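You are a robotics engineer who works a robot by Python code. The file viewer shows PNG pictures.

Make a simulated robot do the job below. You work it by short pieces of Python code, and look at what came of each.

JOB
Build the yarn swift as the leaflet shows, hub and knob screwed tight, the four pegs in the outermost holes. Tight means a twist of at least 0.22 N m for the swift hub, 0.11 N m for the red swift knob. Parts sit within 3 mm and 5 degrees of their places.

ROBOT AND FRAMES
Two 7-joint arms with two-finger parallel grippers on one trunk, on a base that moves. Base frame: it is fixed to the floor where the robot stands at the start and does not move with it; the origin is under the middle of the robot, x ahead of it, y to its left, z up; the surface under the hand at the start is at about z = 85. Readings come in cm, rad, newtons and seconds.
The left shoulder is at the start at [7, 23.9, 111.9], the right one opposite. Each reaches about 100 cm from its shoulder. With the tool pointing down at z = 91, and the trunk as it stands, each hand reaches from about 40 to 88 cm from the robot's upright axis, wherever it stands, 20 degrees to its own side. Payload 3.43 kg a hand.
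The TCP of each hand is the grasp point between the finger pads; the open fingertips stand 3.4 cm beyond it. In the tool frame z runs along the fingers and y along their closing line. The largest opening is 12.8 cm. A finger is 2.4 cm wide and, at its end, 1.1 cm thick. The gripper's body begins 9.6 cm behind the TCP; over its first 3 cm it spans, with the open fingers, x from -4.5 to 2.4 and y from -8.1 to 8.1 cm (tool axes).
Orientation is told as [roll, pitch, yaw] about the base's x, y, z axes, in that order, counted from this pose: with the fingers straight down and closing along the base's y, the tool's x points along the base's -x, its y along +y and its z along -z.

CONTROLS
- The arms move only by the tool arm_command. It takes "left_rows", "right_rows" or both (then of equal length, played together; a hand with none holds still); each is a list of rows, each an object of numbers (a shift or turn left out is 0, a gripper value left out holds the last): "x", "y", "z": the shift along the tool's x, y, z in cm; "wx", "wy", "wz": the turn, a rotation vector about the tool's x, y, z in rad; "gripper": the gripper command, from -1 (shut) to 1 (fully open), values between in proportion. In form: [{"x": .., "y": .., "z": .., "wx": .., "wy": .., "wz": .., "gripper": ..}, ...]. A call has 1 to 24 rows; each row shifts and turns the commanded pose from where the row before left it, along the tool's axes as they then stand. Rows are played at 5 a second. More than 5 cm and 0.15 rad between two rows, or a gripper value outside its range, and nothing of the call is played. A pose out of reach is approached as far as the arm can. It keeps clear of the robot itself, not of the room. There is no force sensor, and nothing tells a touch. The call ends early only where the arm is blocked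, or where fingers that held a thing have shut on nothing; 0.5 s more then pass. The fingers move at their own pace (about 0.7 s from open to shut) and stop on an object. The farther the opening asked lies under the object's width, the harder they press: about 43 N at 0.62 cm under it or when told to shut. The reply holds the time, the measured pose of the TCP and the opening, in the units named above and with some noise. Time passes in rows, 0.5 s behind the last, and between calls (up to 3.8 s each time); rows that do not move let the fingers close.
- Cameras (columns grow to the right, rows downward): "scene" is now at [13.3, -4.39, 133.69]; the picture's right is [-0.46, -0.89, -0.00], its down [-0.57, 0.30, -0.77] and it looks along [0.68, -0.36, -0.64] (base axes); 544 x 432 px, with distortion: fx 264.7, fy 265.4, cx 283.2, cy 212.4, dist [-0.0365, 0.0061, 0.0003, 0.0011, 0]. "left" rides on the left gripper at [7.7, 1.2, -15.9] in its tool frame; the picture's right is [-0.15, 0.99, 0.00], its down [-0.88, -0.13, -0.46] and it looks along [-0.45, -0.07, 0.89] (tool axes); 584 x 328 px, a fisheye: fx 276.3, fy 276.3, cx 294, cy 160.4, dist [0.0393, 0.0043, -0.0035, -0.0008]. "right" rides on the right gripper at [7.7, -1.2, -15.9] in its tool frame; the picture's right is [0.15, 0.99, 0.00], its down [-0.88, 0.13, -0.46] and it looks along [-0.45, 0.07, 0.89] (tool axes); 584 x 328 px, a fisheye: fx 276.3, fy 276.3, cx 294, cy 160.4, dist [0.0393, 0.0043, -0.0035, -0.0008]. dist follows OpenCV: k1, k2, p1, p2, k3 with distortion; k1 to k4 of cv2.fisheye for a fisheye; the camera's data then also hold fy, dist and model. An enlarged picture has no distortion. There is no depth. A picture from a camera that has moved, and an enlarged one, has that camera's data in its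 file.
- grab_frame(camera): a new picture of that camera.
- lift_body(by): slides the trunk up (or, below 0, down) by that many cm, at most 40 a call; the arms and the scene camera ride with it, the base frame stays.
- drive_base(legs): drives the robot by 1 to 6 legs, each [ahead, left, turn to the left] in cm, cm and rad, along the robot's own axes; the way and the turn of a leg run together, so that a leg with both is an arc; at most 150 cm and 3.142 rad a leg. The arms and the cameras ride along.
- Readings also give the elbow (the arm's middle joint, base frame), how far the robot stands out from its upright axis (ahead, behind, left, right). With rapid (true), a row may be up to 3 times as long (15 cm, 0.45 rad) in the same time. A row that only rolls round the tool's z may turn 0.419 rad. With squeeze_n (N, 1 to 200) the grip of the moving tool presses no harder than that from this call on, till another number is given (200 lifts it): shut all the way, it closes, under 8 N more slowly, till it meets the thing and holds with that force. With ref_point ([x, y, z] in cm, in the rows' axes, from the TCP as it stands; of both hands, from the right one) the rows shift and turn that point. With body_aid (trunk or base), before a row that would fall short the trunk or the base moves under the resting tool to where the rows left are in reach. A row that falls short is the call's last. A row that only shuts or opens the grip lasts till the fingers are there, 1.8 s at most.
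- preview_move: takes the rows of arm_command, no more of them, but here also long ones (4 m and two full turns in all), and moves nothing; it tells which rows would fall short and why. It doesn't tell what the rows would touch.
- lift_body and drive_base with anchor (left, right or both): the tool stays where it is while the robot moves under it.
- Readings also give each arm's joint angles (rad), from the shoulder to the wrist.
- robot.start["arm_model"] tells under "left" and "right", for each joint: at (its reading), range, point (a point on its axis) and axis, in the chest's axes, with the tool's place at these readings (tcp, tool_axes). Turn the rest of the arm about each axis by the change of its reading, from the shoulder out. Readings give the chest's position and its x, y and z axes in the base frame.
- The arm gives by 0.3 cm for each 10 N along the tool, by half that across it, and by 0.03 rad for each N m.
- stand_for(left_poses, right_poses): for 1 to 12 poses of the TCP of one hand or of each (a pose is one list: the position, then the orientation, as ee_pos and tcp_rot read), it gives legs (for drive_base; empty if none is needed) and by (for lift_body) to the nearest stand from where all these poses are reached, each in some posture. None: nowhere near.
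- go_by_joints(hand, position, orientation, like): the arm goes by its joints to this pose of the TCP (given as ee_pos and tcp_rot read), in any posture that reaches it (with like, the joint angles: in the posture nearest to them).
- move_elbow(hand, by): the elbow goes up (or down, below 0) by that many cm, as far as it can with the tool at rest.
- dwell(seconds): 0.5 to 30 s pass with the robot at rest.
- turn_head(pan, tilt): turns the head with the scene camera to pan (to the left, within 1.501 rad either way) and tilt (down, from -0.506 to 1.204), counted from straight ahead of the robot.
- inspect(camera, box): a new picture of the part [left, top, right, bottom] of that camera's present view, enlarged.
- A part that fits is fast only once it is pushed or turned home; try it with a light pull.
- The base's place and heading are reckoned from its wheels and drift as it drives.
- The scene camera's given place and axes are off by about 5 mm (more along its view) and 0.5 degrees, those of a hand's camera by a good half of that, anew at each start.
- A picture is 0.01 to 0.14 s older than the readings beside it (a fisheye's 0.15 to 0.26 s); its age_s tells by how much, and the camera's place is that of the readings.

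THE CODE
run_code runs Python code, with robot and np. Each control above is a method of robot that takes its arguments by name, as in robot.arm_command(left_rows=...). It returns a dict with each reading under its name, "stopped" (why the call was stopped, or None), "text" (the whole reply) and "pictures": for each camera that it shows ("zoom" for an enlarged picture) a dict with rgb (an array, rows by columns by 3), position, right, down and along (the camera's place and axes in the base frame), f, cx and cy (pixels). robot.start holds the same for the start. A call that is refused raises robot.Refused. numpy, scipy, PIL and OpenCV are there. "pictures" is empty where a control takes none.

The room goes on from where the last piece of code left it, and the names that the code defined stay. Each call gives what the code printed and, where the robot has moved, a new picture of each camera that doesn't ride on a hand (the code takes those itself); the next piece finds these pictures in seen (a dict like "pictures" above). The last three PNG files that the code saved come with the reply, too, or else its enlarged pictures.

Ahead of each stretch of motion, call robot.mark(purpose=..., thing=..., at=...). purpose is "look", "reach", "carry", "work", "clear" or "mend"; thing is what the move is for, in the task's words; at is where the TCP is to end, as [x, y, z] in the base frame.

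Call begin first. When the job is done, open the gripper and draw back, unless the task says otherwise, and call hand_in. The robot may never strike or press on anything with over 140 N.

Request:
begin()

```text
The code runs in /workdir/runs/start0.
time_s: 0.0
left_ee_pos: [69.25, -7.98, 106.8]
left_tcp_rot: [0.002, 0.001, 0.003]
left_opening: 12.8
left_joint angles: [1.656, -0.122, -1.049, 0.892, 1.3, -2.016, 0.976]
left_elbow: [48.96, 15.72, 117.13]
right_ee_pos: [39.58, -45.86, 115.94]
right_tcp_rot: [0.001, 0.002, 0.0]
right_opening: 12.78
right_joint angles: [2.592, 1.288, -1.939, 1.991, -1.051, 2.014, -2.374]
right_elbow: [15.8, -64.05, 124.04]
trunk travel left (down, up): [-59.9, 34.1]
robot x, y, heading: [0.06, -0.18, 0.0]
stands out: [74.9, 29.9, 30.4, 72.3]
chest position: [0.52, -0.21, 111.85]
chest axes: [[1.0, 0.0, -0.0038], [0.0, 1.0, 0.0023], [0.0038, -0.0023, 1.0]]
head pan, tilt: [-0.482, 0.691]
at 0 s; pictures: scene
```

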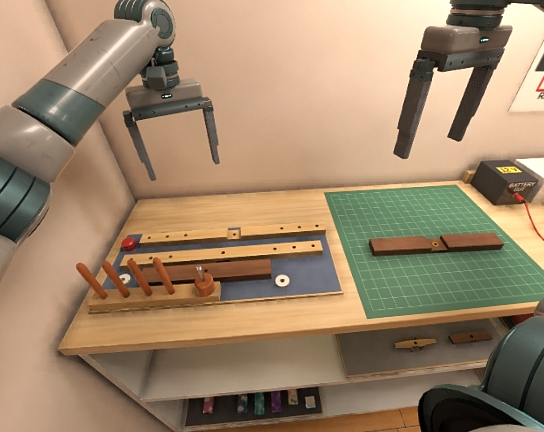

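```python
from PIL import Image
import cv2
def save(p,name,s=1):
    im=Image.fromarray(p['rgb'])
    if s!=1: im=im.resize((int(im.width*s),int(im.height*s)),Image.LANCZOS)
    im.save(name)
print(robot.start.keys())
print(robot.start['arm_model'])
r=robot.grab_frame(camera='left'); save(r['pictures']['left'],'l.png',2)
r=robot.grab_frame(camera='right'); save(r['pictures']['right'],'r.png',2)
r=robot.grab_frame(camera='scene'); save(r['pictures']['scene'],'s.png',2)
print({k:v for k,v in r['pictures']['scene'].items() if k!='rgb'})
```

```text
dict_keys(['stopped', 'text', 'time_s', 'left_ee_pos', 'left_tcp_rot', 'left_opening', 'left_joint angles', 'left_elbow', 'right_ee_pos', 'right_tcp_rot', 'right_opening', 'right_joint angles', 'right_elbow', 'trunk travel left (down, up)', 'robot x, y, heading', 'stands out', 'chest position', 'chest axes', 'head pan, tilt', 'pictures', 'arm_model'])
{'left': {'at': [1.65632, -0.12182, -1.04947, 0.89117, 1.29992, -2.01568, 0.97494], 'range': [[-1.15192, 2.96706], [-0.40143, 2.56563], [-2.56563, 2.56563], [0.03491, 2.51327], [-2.86234, 2.86234], [-2.00713, 2.00713], [-3.00197, 3.00197]], 'point': [[6.58, 16.59, 0.02], [6.58, 24.2, 0.0], [19.29, 22.64, 1.15], [48.44, 16.2, 5.4], [56.7, 9.63, 9.32], [68.26, -7.42, 19.3], [68.3, -7.44, 13.8]], 'axis': [[0.0, -1.0, 0.0023], [-0.0892, 0.0023, 0.996], [-0.9886, 0.1214, -0.0888], [0.017, -0.4963, -0.868], [-0.5051, 0.7449, -0.4359], [-0.8268, -0.5624, -0.003], [-0.0059, 0.0033, 1.0]], 'slides': [False, False, False, False, False, False, False], 'tcp': [68.4, -7.5, -4.3], 'tool_axes': [[-1.0, -0.0015, -0.0059], [-0.0015, 1.0, -0.0034], [0.0059, -0.0033, -1.0]]}, 'right': {'at': [2.59112, 1.28875, -1.93871, 1.99055, -1.05104, 2.01324, -2.3733], 'range': [[-1.15192, 2.96706], [-0.40143, 2.56563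], [-2.56563, 2.56563], [0.03491, 2.51327], [-2.86234, 2.86234], [-2.00713, 2.00713], [-3.00197, 3.00197]], 'point': [[6.58, -16.07, 0.1], [6.58, -23.68, 0.12], [8.44, -36.02, 3.2], [15.3, -63.95, 12.28], [23.73, -59.69, 18.4], [38.54, -45.28, 28.24], [38.58, -45.3, 22.74]], 'axis': [[0.0, -1.0, 0.0023], [0.8542, -0.0012, -0.5199], [0.1447, -0.9599, 0.24], [-0.6174, 0.1019, 0.78], [0.6471, 0.6296, 0.43], [-0.6949, 0.7191, -0.0072], [0.0064, -0.0038, -1.0]], 'slides': [False, False, False, False, False, False, False], 'tcp': [38.69, -45.37, 4.64], 'tool_axes': [[-1.0, 0.0, -0.0064], [0.0, 1.0, -0.0038], [0.0064, -0.0038, -1.0]]}}
{'position': array([ 13.3 ,  -4.39, 133.69]), 'right': array([-4.637e-01, -8.860e-01, -3.000e-04]), 'down': array([-0.5672,  0.2972, -0.7681]), 'along': array([ 0.6806, -0.356 , -0.6403]), 'f': 264.7, 'cx': 283.2, 'cy': 212.4, 'fy': 265.4, 'dist': array([-0.0365,  0.0061,  0.0003,  0.0011,  0.    ]), 'model': 'radial', 'age_s': 0.101}
at 0 s; pictures: l.png, r.png, s.png
```

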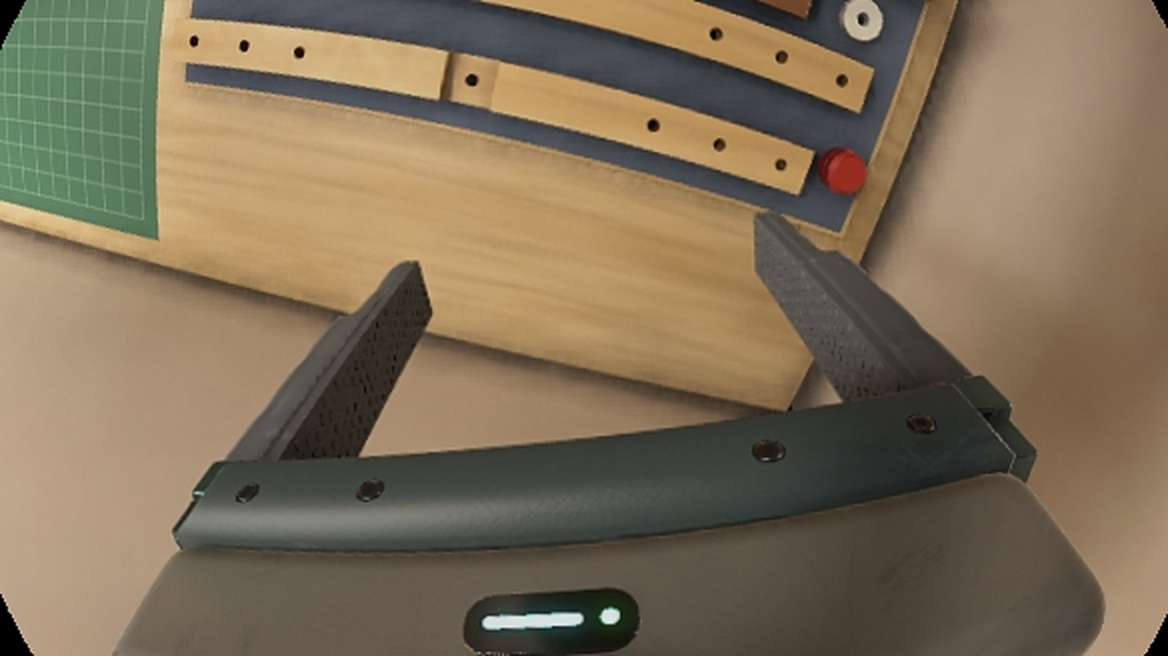

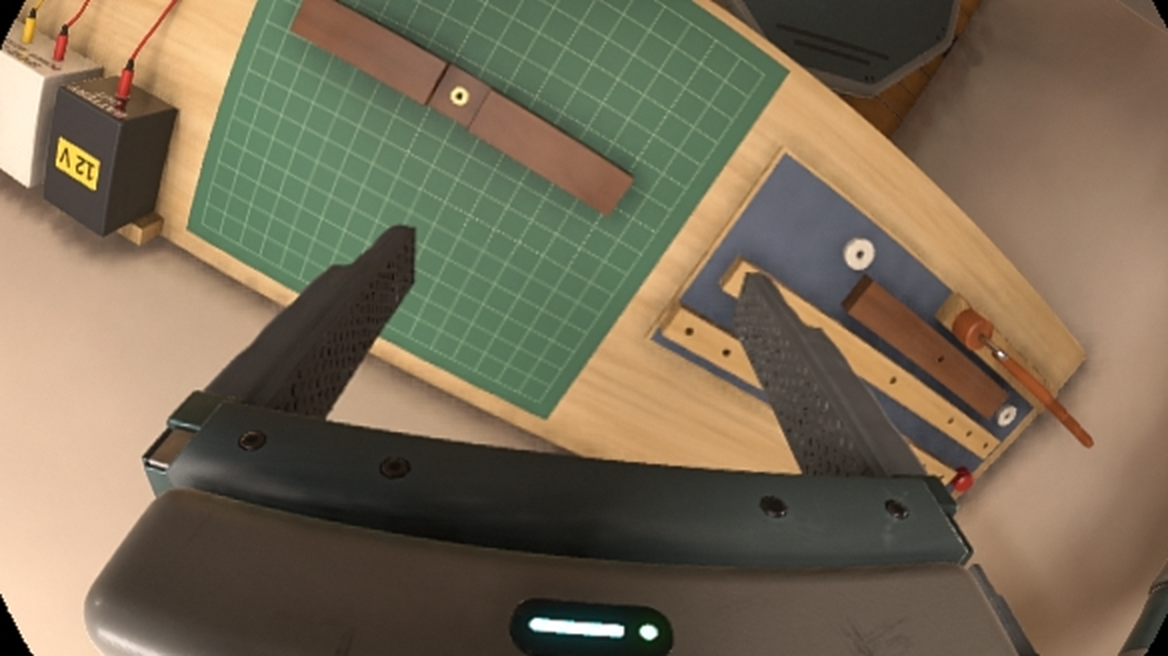

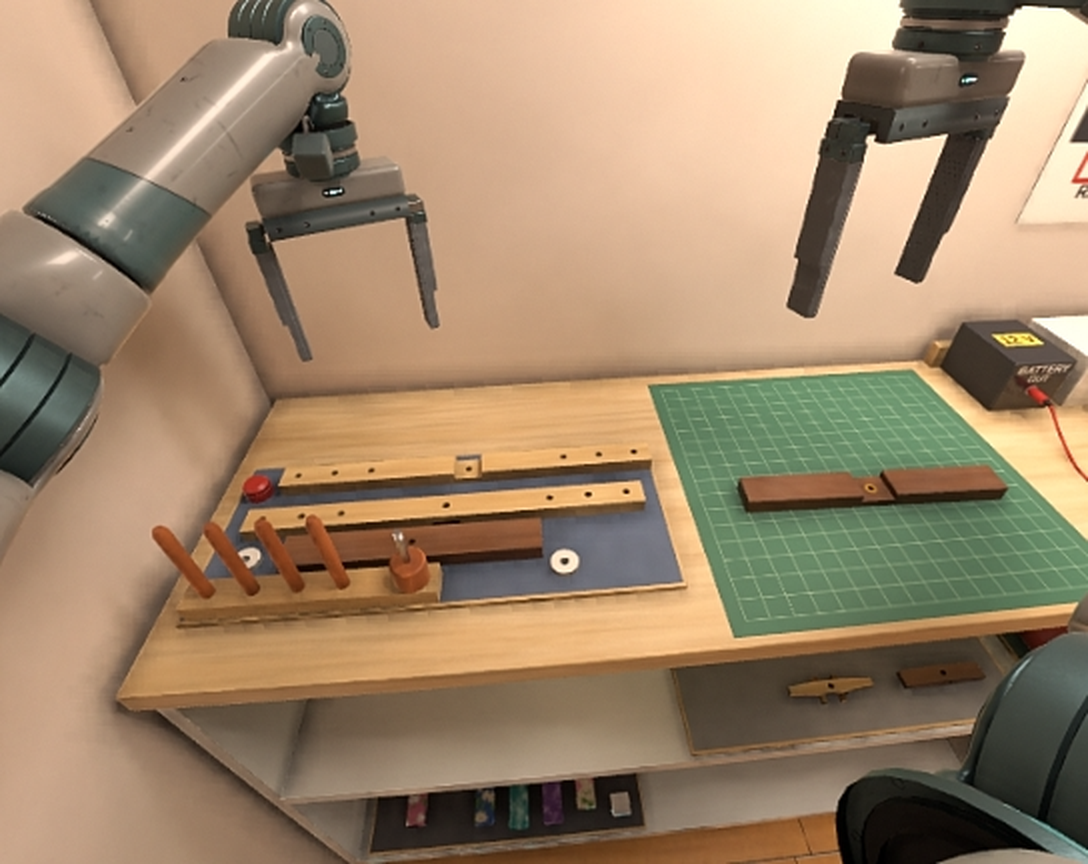

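```python
r=robot.inspect(camera='scene',box=[60,205,230,335]); z1=r['pictures']['zoom']; save(z1,'z1.png'); print(z1['rgb'].shape,{k:v for k,v in z1.items() if k!='rgb'})
r=robot.inspect(camera='scene',box=[190,195,360,325]); z2=r['pictures']['zoom']; save(z2,'z2.png')
r=robot.inspect(camera='scene',box=[350,185,520,315]); z3=r['pictures']['zoom']; save(z3,'z3.png')
```

```text
(435, 544, 3) {'position': array([ 13.3 ,  -4.39, 133.69]), 'right': array([-4.637e-01, -8.860e-01, -3.000e-04]), 'down': array([-0.5672,  0.2972, -0.7681]), 'along': array([ 0.6806, -0.356 , -0.6403]), 'f': 811.0, 'cx': 707.2, 'cy': 35.8, 'age_s': 0.101}
at 0 s; pictures: z1.png, z2.png, z3.png
```

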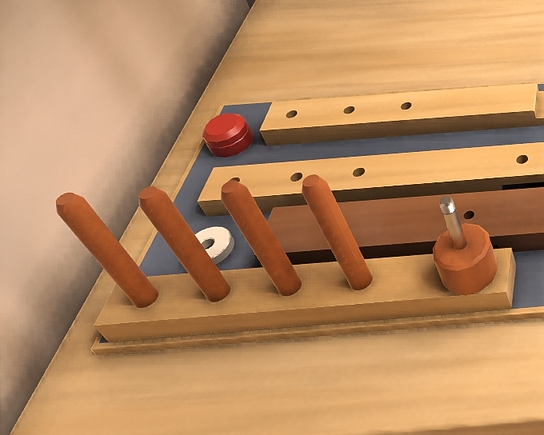

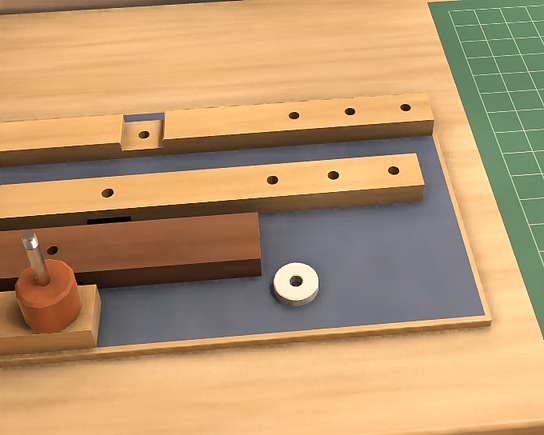

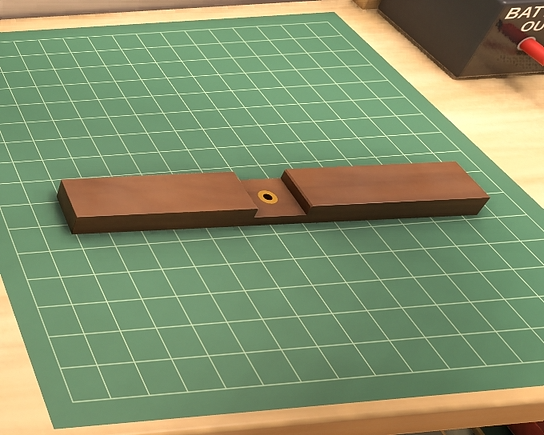

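```python
S0=robot.grab_frame(camera='scene')['pictures']['scene']
L0=robot.grab_frame(camera='left')['pictures']['left']
R0=robot.grab_frame(camera='right')['pictures']['right']
Z0={}
for nm,box in dict(a=[60,230,150,320],b=[130,230,230,320],c=[200,215,290,295],d=[270,215,360,300],e=[355,215,445,285],f=[425,210,515,280]).items():
    Z0[nm]=robot.inspect(camera='scene',box=box)['pictures']['zoom']
robot.mark(purpose='look',thing='leaflet',at=[39.58,-45.86,115.94])
r=robot.turn_head(pan=-1.2,tilt=0.45)
print(r['text'])
```

```text
time_s: 1.5
left_ee_pos: [69.24, -7.97, 106.79]
left_tcp_rot: [0.002, 0.003, 0.003]
left_opening: 12.8
left_joint angles: [1.656, -0.122, -1.051, 0.89, 1.3, -2.016, 0.974]
left_elbow: [48.96, 15.72, 117.13]
right_ee_pos: [39.53, -45.89, 115.91]
right_tcp_rot: [0.002, 0.002, 0.0]
right_opening: 12.78
right_joint angles: [2.592, 1.29, -1.939, 1.991, -1.051, 2.014, -2.374]
right_elbow: [15.84, -64.47, 123.83]
trunk travel left (down, up): [-59.9, 34.1]
robot x, y, heading: [0.06, -0.18, 0.0]
stands out: [74.9, 29.9, 30.4, 72.3]
chest position: [0.52, -0.21, 111.85]
chest axes: [[1.0, 0.0, -0.0037], [0.0, 1.0, 0.0023], [0.0037, -0.0023, 1.0]]
head pan, tilt: [-1.201, 0.449]
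at 1 s; pictures: scene, 014_zoom.png, 015_zoom.png, 016_zoom.png
```

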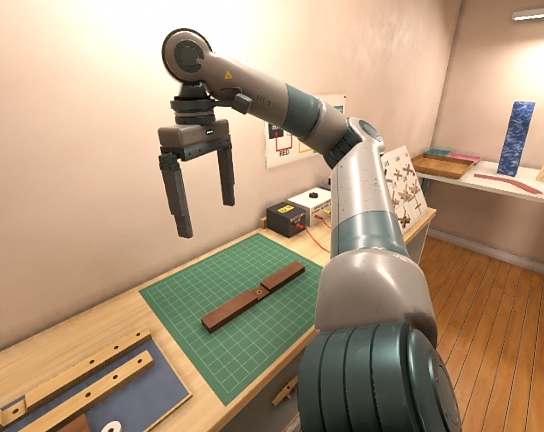

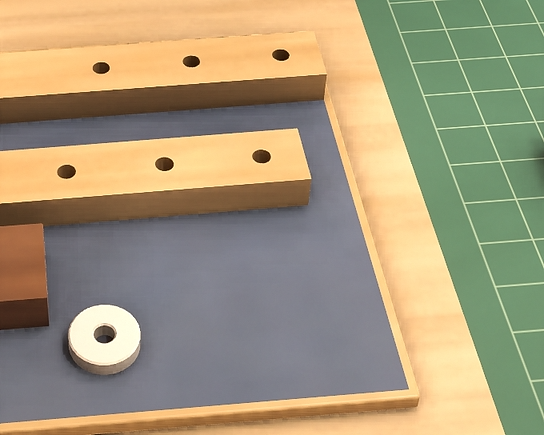

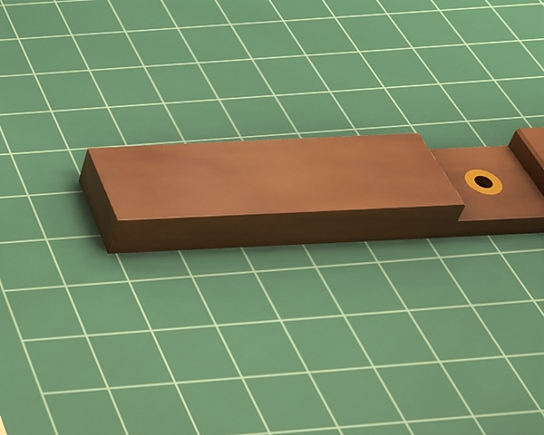

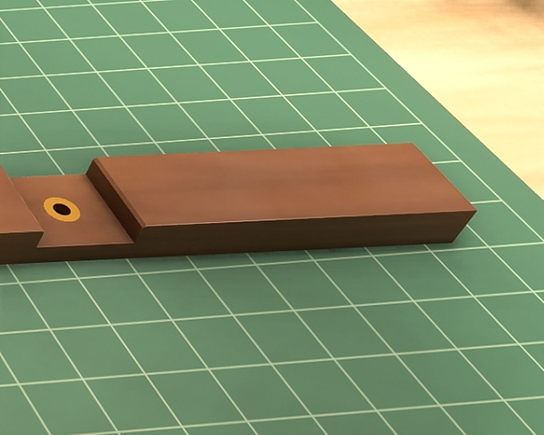

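```python
S1=seen['scene']
r=robot.inspect(camera='scene',box=[355,140,455,235]); z1=r['pictures']['zoom']; save(z1,'z1.png',2)
print({k:v for k,v in S1.items() if k!='rgb'})
```

```text
{'position': array([  8.96,  -9.19, 135.92]), 'right': array([-0.9321, -0.3622,  0.0026]), 'down': array([-0.1605,  0.4065, -0.8994]), 'along': array([ 0.3247, -0.8388, -0.4371]), 'f': 264.7, 'cx': 283.2, 'cy': 212.4, 'fy': 265.4, 'dist': array([-0.0365,  0.0061,  0.0003,  0.0011,  0.    ]), 'model': 'radial', 'age_s': 0.088}
at 1 s; pictures: z1.png
```

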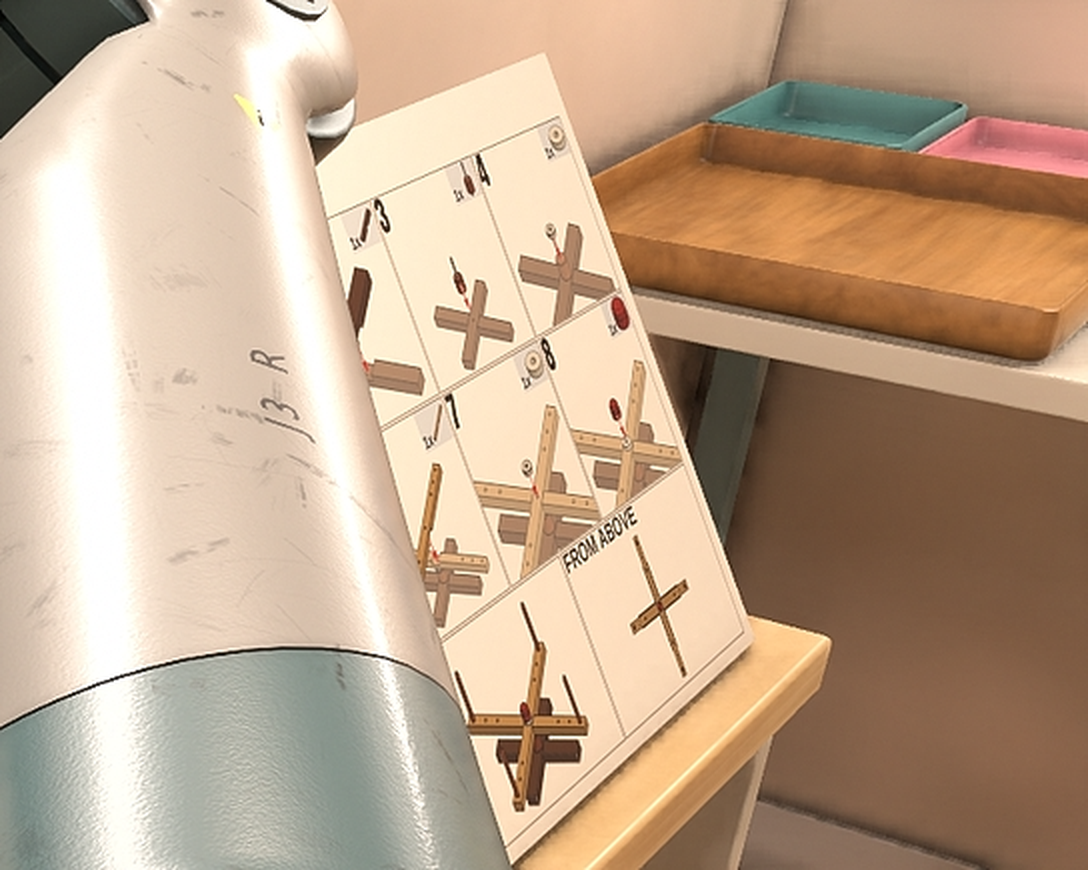

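```python
def ray(p,u,v):
    f=p['f']; fy=p.get('fy',f); K=np.array([[f,0,p['cx']],[0,fy,p['cy']],[0,0,1.]])
    pt=np.array([[[u,v]]],float)
    m=p.get('model')
    if m=='radial': n=cv2.undistortPoints(pt,K,np.array(p['dist'],float))[0,0]
    elif m is not None and 'dist' in p: n=cv2.fisheye.undistortPoints(pt,K,np.array(p['dist'],float))[0,0]
    else: n=np.array([(u-p['cx'])/f,(v-p['cy'])/fy])
    d=n[0]*np.array(p['right'])+n[1]*np.array(p['down'])+np.array(p['along'])
    return np.array(p['position'],float),d/np.linalg.norm(d)
def onz(p,u,v,z):
    o,d=ray(p,u,v); return o+d*(z-o[2])/d[2]
def proj(p,X):
    X=np.atleast_2d(np.array(X,float))-np.array(p['position'])
    c=np.stack([X@np.array(p['right']),X@np.array(p['down']),X@np.array(p['along'])],1)
    f=p['f']; fy=p.get('fy',f); K=np.array([[f,0,p['cx']],[0,fy,p['cy']],[0,0,1.]])
    m=p.get('model')
    if m=='radial': return cv2.projectPoints(c,np.zeros(3),np.zeros(3),K,np.array(p['dist'],float))[0][:,0]
    elif m is not None and 'dist' in p: return cv2.fisheye.projectPoints(c[:,None],np.zeros(3),np.zeros(3),K,np.array(p['dist'],float))[0][:,0]
    return np.stack([c[:,0]/c[:,2]*f+p['cx'],c[:,1]/c[:,2]*fy+p['cy']],1)
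def tri(obs):
    A=np.zeros((3,3));b=np.zeros(3);rs=[]
    for p,u,v in obs:
        o,d=ray(p,u,v); M=np.eye(3)-np.outer(d,d); A+=M;b+=M@o; rs.append((o,M))
    X=np.linalg.solve(A,b); return X,[round(float(np.linalg.norm(M@(X-o))),2) for o,M in rs]
np.set_printoptions(precision=2,suppress=True)
print(L0.get('model'))
for nm,(u,v) in dict(fl=(118,697),bl=(275,399),matbl=(649,385),matbr=(912,370),matfl=(736,636),trayfr=(686,585),trayfl=(178,623),foot=(871,489),washer=(564,560),knob=(257,486)).items():
    print(nm,onz(S0,u/2-.25,v/2-.25,85))
print('insert',tri([(S0,871/2-.25,489/2-.25),(R0,459/2-.25,96/2-.25),(S1,259.5,291.5)]))
print('matfl',tri([(S0,736/2-.25,636/2-.25),(R0,789/2-.25,72/2-.25)]))
print('matbl',tri([(S0,649/2-.25,385/2-.25),(R0,547/2-.25,419/2-.25),(L0,159/2-.25,240/2-.25)]))
print('arm centre',tri([(S0,468/2-.25,468/2-.25),(L0,472/2-.25,80/2-.25)]))
print('leaflet corner',onz(z1,750/2,650/2,85),onz(z1,512/2,860/2,85), 'bench',onz(z1,830/2,640/2,85))
```

```text
fisheye
fl [49.95 22.57 85.  ]
bl [91.66  5.64 85.  ]
matbl [ 67.83 -47.57  85.  ]
matbr [ 51.11 -89.06  85.  ]
matfl [ 28.94 -31.22  85.  ]
trayfr [ 35.88 -30.41  85.  ]
trayfl [55.76 17.8  85.  ]
foot [ 36.05 -59.75  85.  ]
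washer [ 44.7  -20.44  85.  ]
knob [72.76  9.28 85.  ]
insert (array([ 35.19, -57.24,  86.58]), [0.48, 1.01, 0.94])
matfl (array([ 29.25, -30.62,  85.75]), [0.58, 0.58])
matbl (array([ 67.37, -46.25,  85.13]), [0.94, 0.27, 0.82])
arm centre (array([ 61.63, -14.93,  86.57]), [0.6, 0.6])
leaflet corner [ -13.33 -132.29   85.  ] [  -2.02 -106.02   85.  ] bench [ -17.17 -135.04   85.  ]
at 1 s; pictures: none, as the robot has not moved
```

```python
def zoom(cam,box):
    return robot.inspect(camera=cam,box=[int(round(b)) for b in box])['pictures']['zoom']
ZL0a=zoom('left',[330,0,480,130]); save(ZL0a,'z1.png',2); print({k:v for k,v in ZL0a.items() if k!='rgb'},ZL0a['rgb'].shape)
ZR0a=zoom('right',[410,110,560,250]); save(ZR0a,'z2.png',2)
save(Z0['b'],'z3.png',2)
```

```text
{'position': array([ 61.58,  -6.86, 122.89]), 'right': array([0.15, 0.99, 0.  ]), 'down': array([ 0.88, -0.13,  0.45]), 'along': array([ 0.45, -0.06, -0.89]), 'f': 774.8, 'cx': -102.1, 'cy': 630.6, 'age_s': 0.223} (584, 584, 3)
at 1 s; pictures: z1.png, z2.png, z3.png
```

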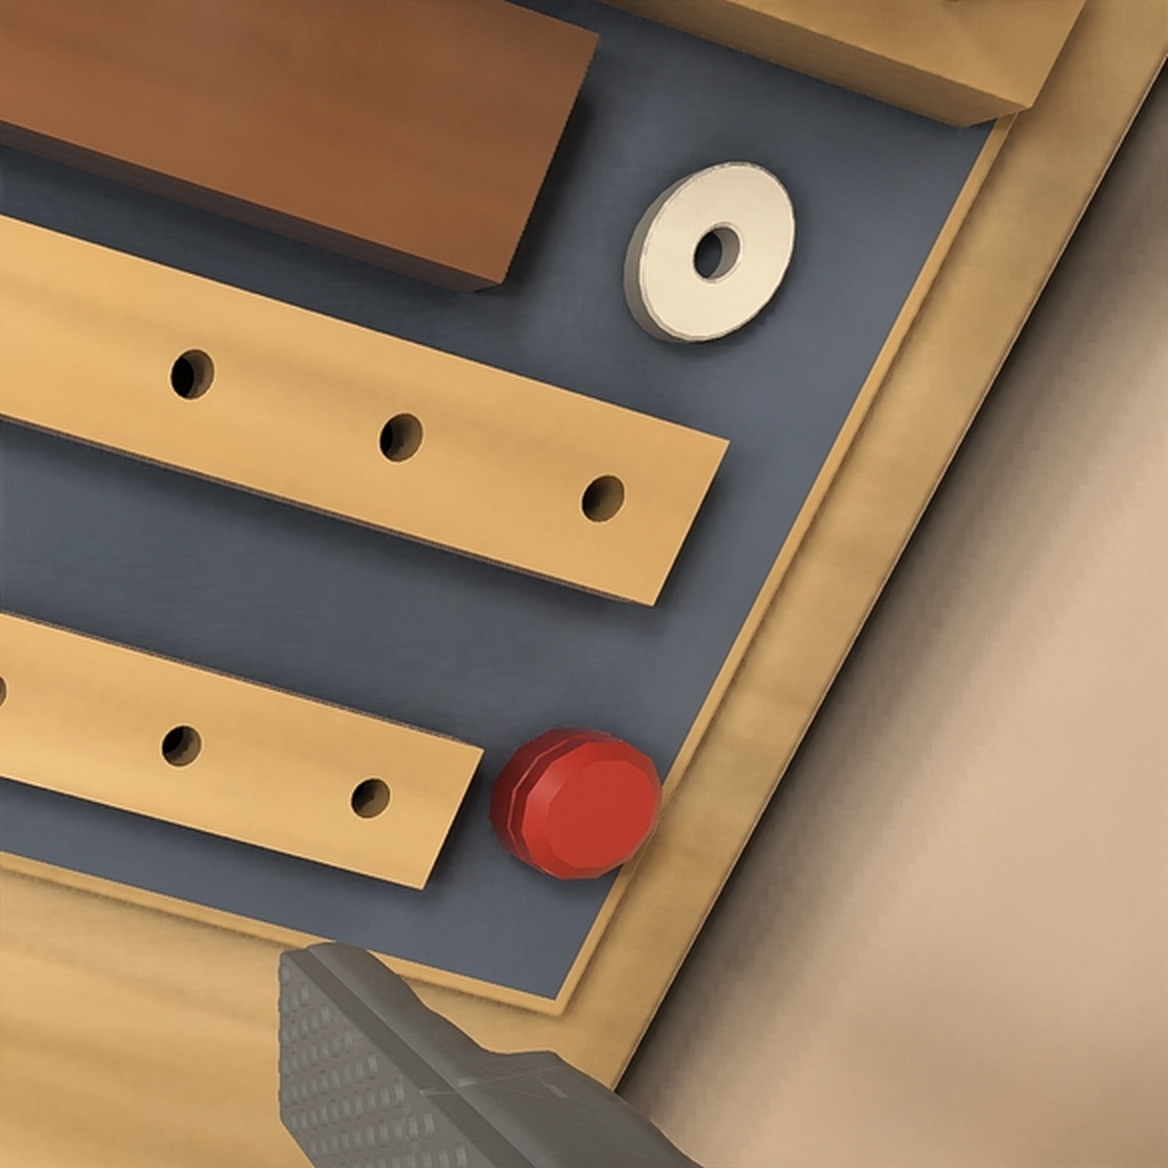

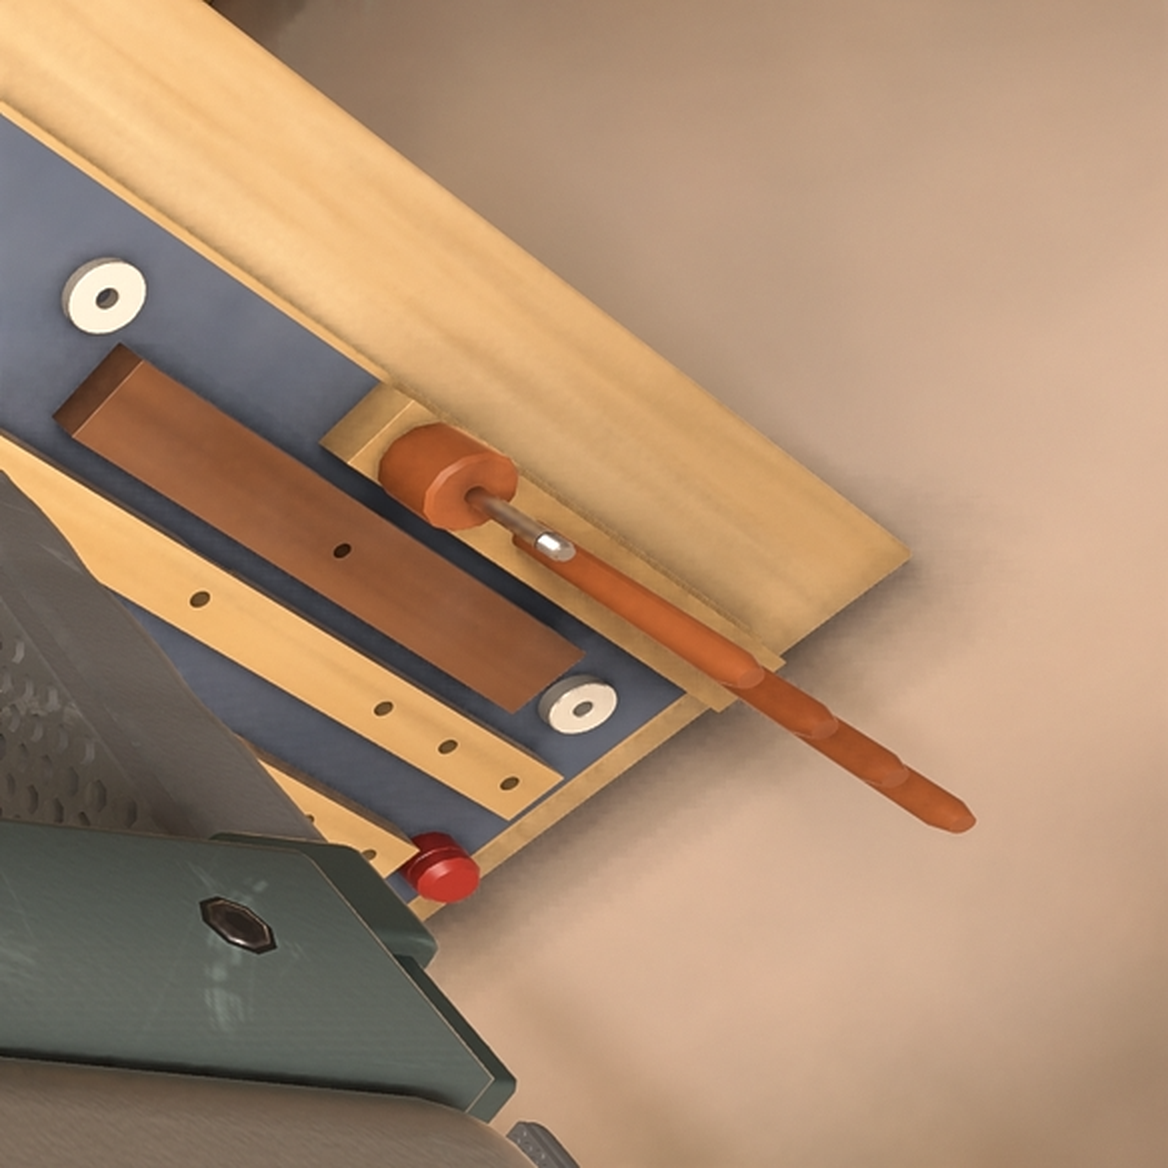

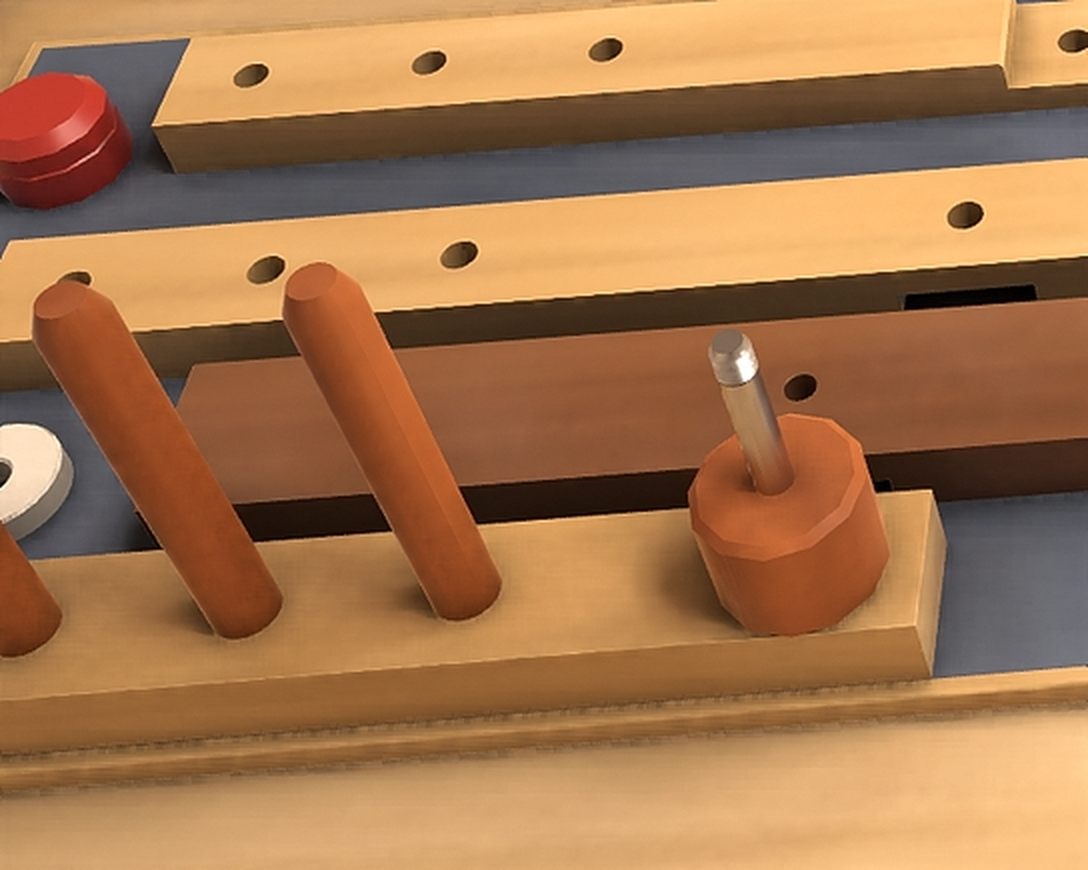

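```python
def P2(p,u,v): return (p,u/2-.25,v/2-.25)
TH=-0.403
def B(X): 
    c,s=np.cos(TH),np.sin(TH); return np.array([c*X[0]+s*X[1],-s*X[0]+c*X[1],X[2]])
def show(n,obs):
    X,e=tri(obs); print(n,X,B(X),e); return X
zb=Z0['b']
show('UA h3',[P2(zb,459,254),P2(ZL0a,192,374),P2(ZR0a,383,708)])
show('UA h2',[P2(zb,266,269),P2(ZL0a,401,437),P2(ZR0a,448,747)])
show('UA h1',[P2(ZL0a,603,498),P2(ZR0a,509,783)])
show('UA c',[P2(zb,965,215),P2(ZR0a,199,599)])
show('LA h1',[P2(zb,251,75),P2(ZL0a,370,798),P2(ZR0a,368,855)])
show('UF c',[P2(zb,800,387),P2(ZR0a,342,551)])
show('UF corner',[P2(zb,192,365),P2(ZR0a,516,712),P2(ZL0a,502,283)])
show('washer2',[P2(ZR0a,582,708),P2(ZL0a,717,251)])
show('knob',[P2(zb,42,105),P2(ZR0a,453,878),P2(ZL0a,596,813)])
show('pin top',[P2(zb,729,342),P2(ZR0a,568,552)])
show('peg4 top',[P2(zb,313,281),P2(ZR0a,752,677)])
show('peg3 top',[P2(zb,63,299),P2(ZR0a,826,729)])
show('rack corner',[P2(zb,932,490),P2(ZR0a,347,461)])
show('rack corner',[P2(zb,916,626),P2(ZR0a,413,398)])
print('bench left edge',B(onz(*P2(ZL0a,615,1085),85)),B(onz(*P2(ZL0a,1165,70),85)))
for u,v in [(275,399),(65,0),(200,257)]:
    o,d=ray(*P2(S0,u,v)); print(B(o),B(d),B(d)[1]/B(d)[0])
z=zoom('left',[360,170,440,230]); save(z,'z1.png',2); ZL0b=z
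z=zoom('right',[440,200,584,328]); save(z,'z2.png',2); ZR0b=z
```

```text
UA h3 [61.03  0.68 87.29] [55.87 24.56 87.29] [0.6, 0.63, 0.22]
UA h2 [62.75  4.84 87.31] [55.82 29.06 87.31] [0.6, 0.62, 0.22]
UA h1 [64.7   9.56 87.01] [55.76 34.17 87.01] [0.3, 0.3]
UA c [ 56.21 -10.92  87.71] [55.99 12.   87.71] [0.28, 0.28]
LA h1 [69.82  4.39 87.32] [62.51 31.42 87.32] [0.58, 0.58, 0.17]
UF c [52.92 -6.   87.8 ] [51.04 15.23 87.8 ] [0.31, 0.31]
UF corner [60.3   6.66 87.49] [52.86 29.78 87.49] [0.61, 0.15, 0.59]
washer2 [60.58 11.87 86.01] [51.07 34.67 86.01] [0.34, 0.34]
knob [70.71  9.2  87.61] [61.43 36.19 87.61] [0.58, 0.07, 0.64]
pin top [48.3  -4.81 95.11] [46.32 14.52 95.11] [0.26, 0.26]
peg4 top [51.09  1.71 97.54] [46.33 21.61 97.54] [0.22, 0.22]
peg3 top [52.87  5.87 97.48] [46.33 26.14 97.48] [0.23, 0.23]
rack corner [48.84 -7.82 87.79] [47.99 11.96 87.79] [0.31, 0.31]
rack corner [45.78 -6.51 87.73] [44.67 11.96 87.73] [0.33, 0.33]
bench left edge [67.59 42.1  85.  ] [45.55 42.32 85.  ]
[ 13.96   1.18 133.69] [ 0.73  0.43 -0.52] 0.5863071696506488
[ 13.96   1.18 133.69] [0.84 0.54 0.  ] 0.6444463994541219
[ 13.96   1.18 133.69] [ 0.81  0.5  -0.31] 0.612189137454487
at 1 s; pictures: z1.png, z2.png
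```

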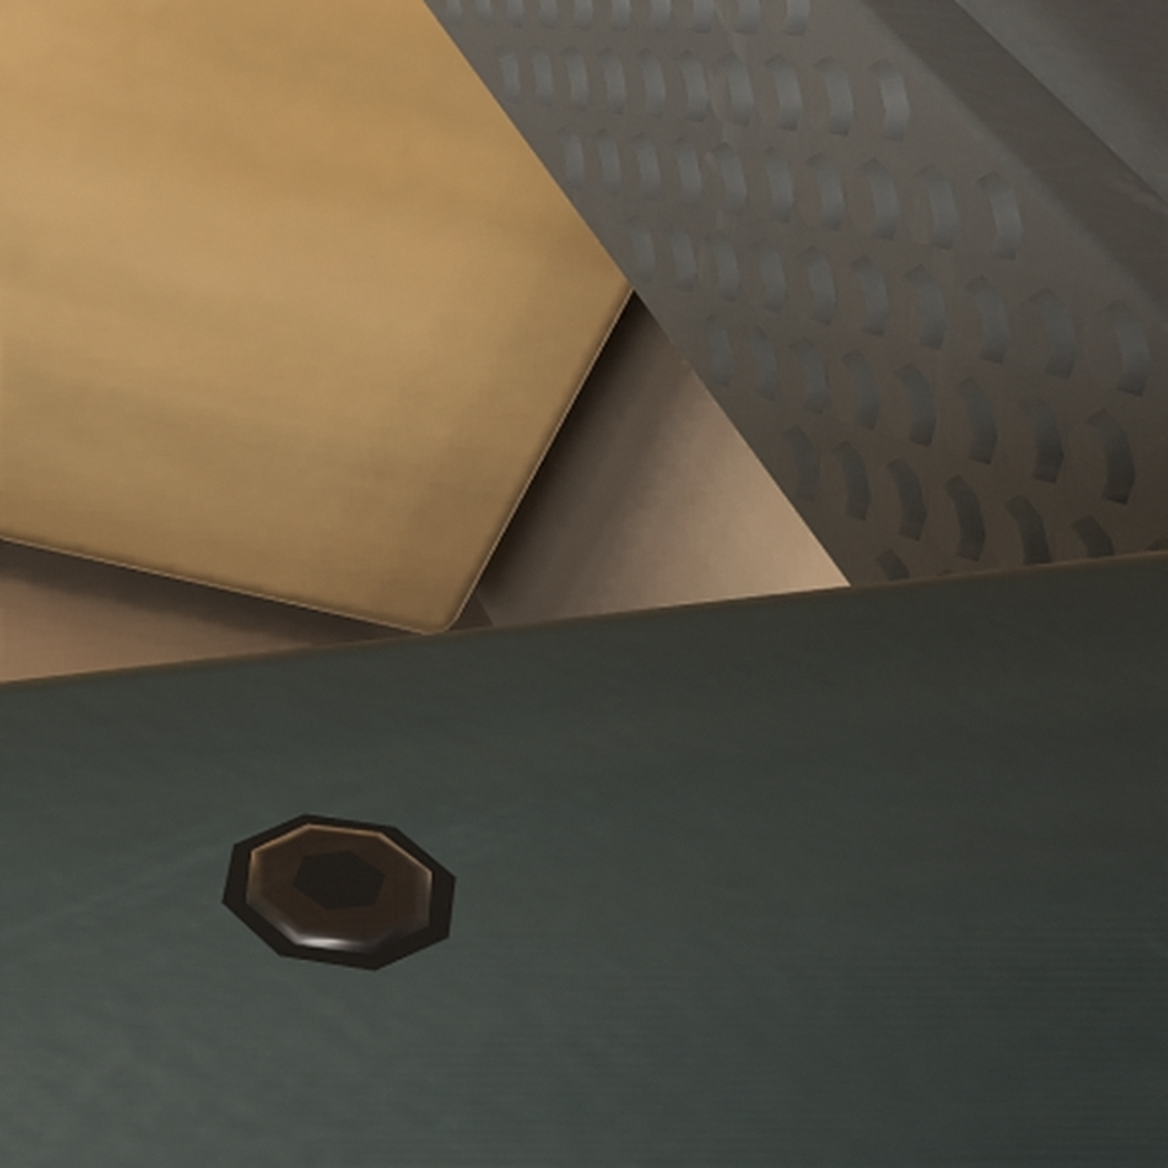

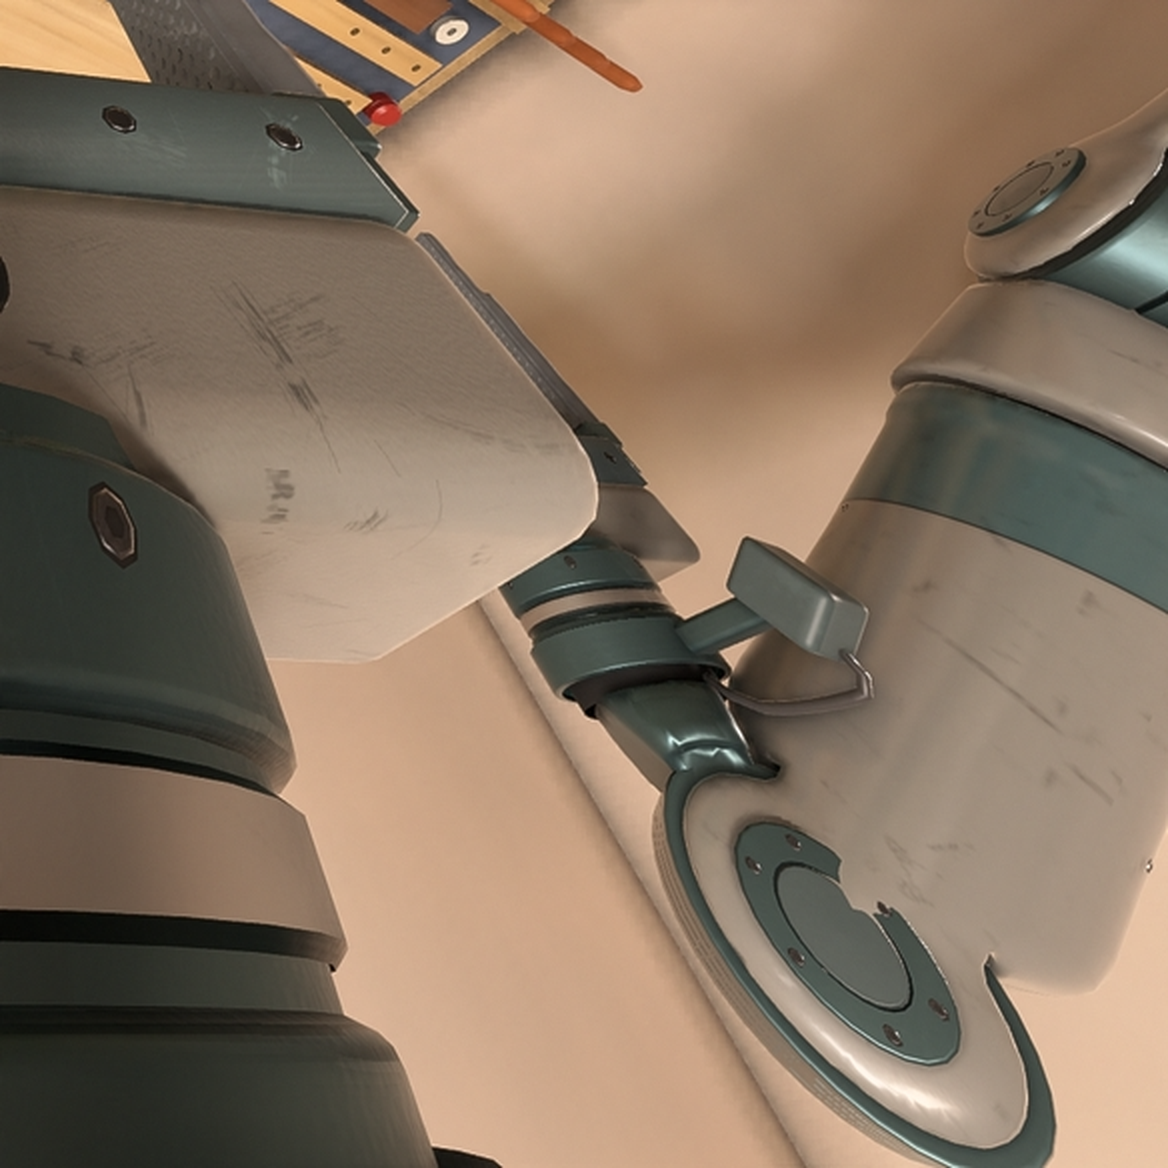

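```python
def hl(p,u,v):
    o,d=ray(p,u,v); o=B(o);d=B(d); return o[:2],d[:2]/np.linalg.norm(d[:2])
ls=[hl(*P2(ZL0b,476,594)),hl(*P2(ZL0b,492,624)),hl(*P2(ZR0b,500,640)),hl(*P2(ZR0b,800,1160))]
for l in ls: print(l[0],np.degrees(np.arctan2(l[1][1],l[1][0])))
def isect(a,b):
    t=np.linalg.solve(np.array([a[1],-b[1]]).T,b[0]-a[0]); return a[0]+t[0]*a[1]
print(isect(ls[0],ls[2]),isect(ls[1],ls[3]))
print('bench corner',B(onz(*P2(ZL0b,450,635),85)))
im=Image.fromarray(S0['rgb']).crop((20,0,180,220)).resize((800,1100),Image.LANCZOS); im.save('z1.png')
from scipy.spatial.transform import Rotation as Rot
AM=robot.start['arm_model']
def fk(hand,q,full=False):
    m=AM[hand]; R=np.eye(3); t=np.zeros(3); pts=[];axs=[]
    for i in range(7):
        ax=np.array(m['axis'][i]); ax=ax/np.linalg.norm(ax); p=np.array(m['point'][i])
        pts.append(R@p+t); axs.append(R@ax)
        Ri=Rot.from_rotvec(ax*(q[i]-m['at'][i])).as_matrix()
        t=R@(p-Ri@p)+t; R=R@Ri
    P=R@np.array(m['tcp'])+t; T=R@np.array(m['tool_axes']).T
    return (P,T,np.array(pts),np.array(axs)) if full else (P,T)
for h in ('left','right'):
    p=np.array(AM[h]['point']); print(np.linalg.norm(np.diff(p,axis=0),axis=1), np.linalg.norm(p[3]-p[1]),np.linalg.norm(p[5]-p[3]))
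```

```text
[59.34 17.84] 47.62937287432577
[59.34 17.84] 47.60204697366987
[ 47.7  -30.78] 64.30362444583739
[ 47.7  -30.78] 64.32083407794622
[84.23 45.12] [84.14 45.  ]
bench corner [82.25 42.1  85.  ]
[ 7.61 12.86 30.15 11.26 22.89  5.5 ] 42.95834726802231 33.82228259594553
[ 7.61 12.85 30.16 11.25 22.89  5.5 ] 42.96017807225664 33.81402223930185
at 1 s; pictures: z1.png
```

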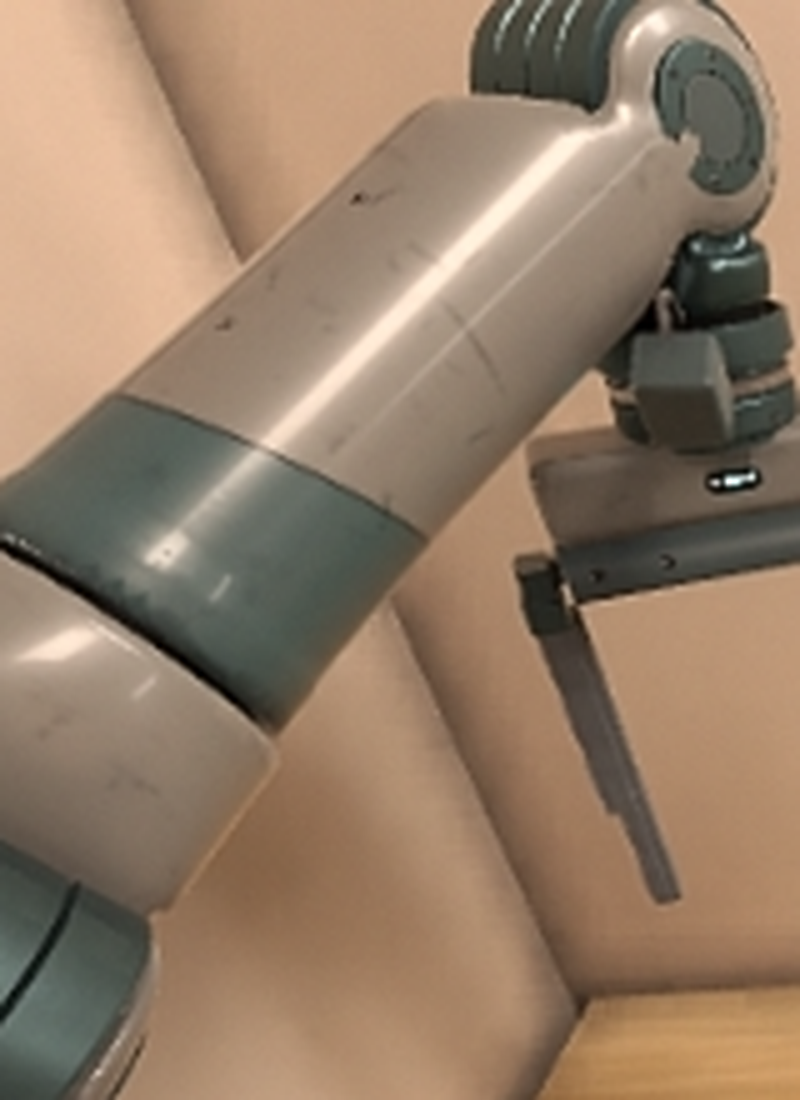

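```python
def Binv(X):
    c,s=np.cos(TH),np.sin(TH); return np.array([c*X[0]-s*X[1],s*X[0]+c*X[1],X[2]])
D=Binv([0.3,-33,0])[:2]-np.array([0.06,-0.18]); th=-0.48
c,s=np.cos(-th/2),np.sin(-th/2); v=np.array([c*D[0]-s*D[1],s*D[0]+c*D[1]])/np.sinc(th/2/np.pi)
print(D,v)
e=D+np.array([[np.cos(th),-np.sin(th)],[np.sin(th),np.cos(th)]])@np.array([69.2,-7.8])
robot.mark(purpose='reach',thing='yarn swift parts',at=[float(e[0]),float(e[1]),119.8])
r=robot.drive_base(legs=[[float(v[0]),float(v[1]),th]]); print(r['text'])
r=robot.lift_body(by=13); print(r['text'])
```

```text
[-12.73 -30.29] [ -5.21 -32.76]
time_s: 4.5
left_ee_pos: [44.58, -69.94, 106.9]
left_tcp_rot: [0.002, 0.003, -0.485]
left_opening: 12.8
left_joint angles: [1.656, -0.122, -1.051, 0.89, 1.3, -2.016, 0.974]
left_elbow: [37.94, -39.19, 117.18]
right_ee_pos: [0.67, -89.6, 115.97]
right_tcp_rot: [0.001, 0.002, -0.487]
right_opening: 12.78
right_joint angles: [2.59, 1.288, -1.937, 1.99, -1.051, 2.012, -2.374]
right_elbow: [-28.84, -94.44, 124.06]
trunk travel left (down, up): [-59.9, 34.1]
robot x, y, heading: [-13.02, -30.52, -0.488]
stands out: [75.0, 29.9, 30.4, 72.3]
chest position: [-12.48, -30.94, 111.87]
chest axes: [[0.8838, -0.4679, -0.0039], [0.4679, 0.8838, 0.002], [0.0025, -0.0035, 1.0]]
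head pan, tilt: [-1.201, 0.449]
time_s: 6.8
left_ee_pos: [44.63, -69.9, 119.82]
left_tcp_rot: [0.004, 0.003, -0.485]
left_opening: 12.8
left_joint angles: [1.655, -0.12, -1.051, 0.895, 1.302, -2.018, 0.977]
left_elbow: [37.86, -39.04, 130.22]
right_ee_pos: [0.78, -89.62, 128.99]
right_tcp_rot: [0.001, 0.004, -0.487]
right_opening: 12.78
right_joint angles: [2.592, 1.288, -1.943, 1.991, -1.049, 2.011, -2.372]
right_elbow: [-28.89, -94.65, 136.85]
trunk travel left (down, up): [-72.9, 21.1]
robot x, y, heading: [-13.02, -30.52, -0.488]
stands out: [75.0, 29.9, 30.3, 72.4]
chest position: [-12.49, -30.91, 124.84]
chest axes: [[0.8838, -0.4679, -0.0039], [0.4679, 0.8838, 0.0024], [0.0023, -0.0039, 1.0]]
head pan, tilt: [-1.201, 0.449]
at 7 s; pictures: scene
```

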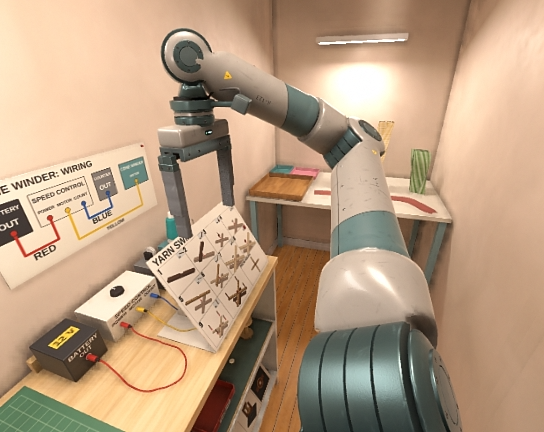

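```python
S2=seen['scene']
zs=[zoom('scene',b) for b in ([140,195,275,360],[140,225,230,297],[190,195,280,267],[190,245,280,317],[160,285,250,357])]
save(zs[0],'z1.png',2)
cs=[(146,262),(233,204),(269,258),(214,353)]
dirs=[ray(S2,*c) for c in cs]
W,H=1600,1300
out=np.zeros((H,W,3),np.uint8)
for z in zs:
    pts=np.array([proj(z,o+50*d)[0] for o,d in dirs],np.float32)
    M=cv2.getPerspectiveTransform(pts,np.array([[30,30],[W-30,30],[W-30,H-30],[30,H-30]],np.float32))
    w=cv2.warpPerspective(z['rgb'],M,(W,H),flags=cv2.INTER_CUBIC); m=cv2.warpPerspective(np.ones(z['rgb'].shape[:2],np.float32),M,(W,H))
    m=cv2.erode((m>0.99).astype(np.uint8),np.ones((9,9)))>0
    out[m]=w[m]
Image.fromarray(out).save('z2.png'); LEAF=out
```

```text
at 7 s; pictures: z1.png, z2.png
```

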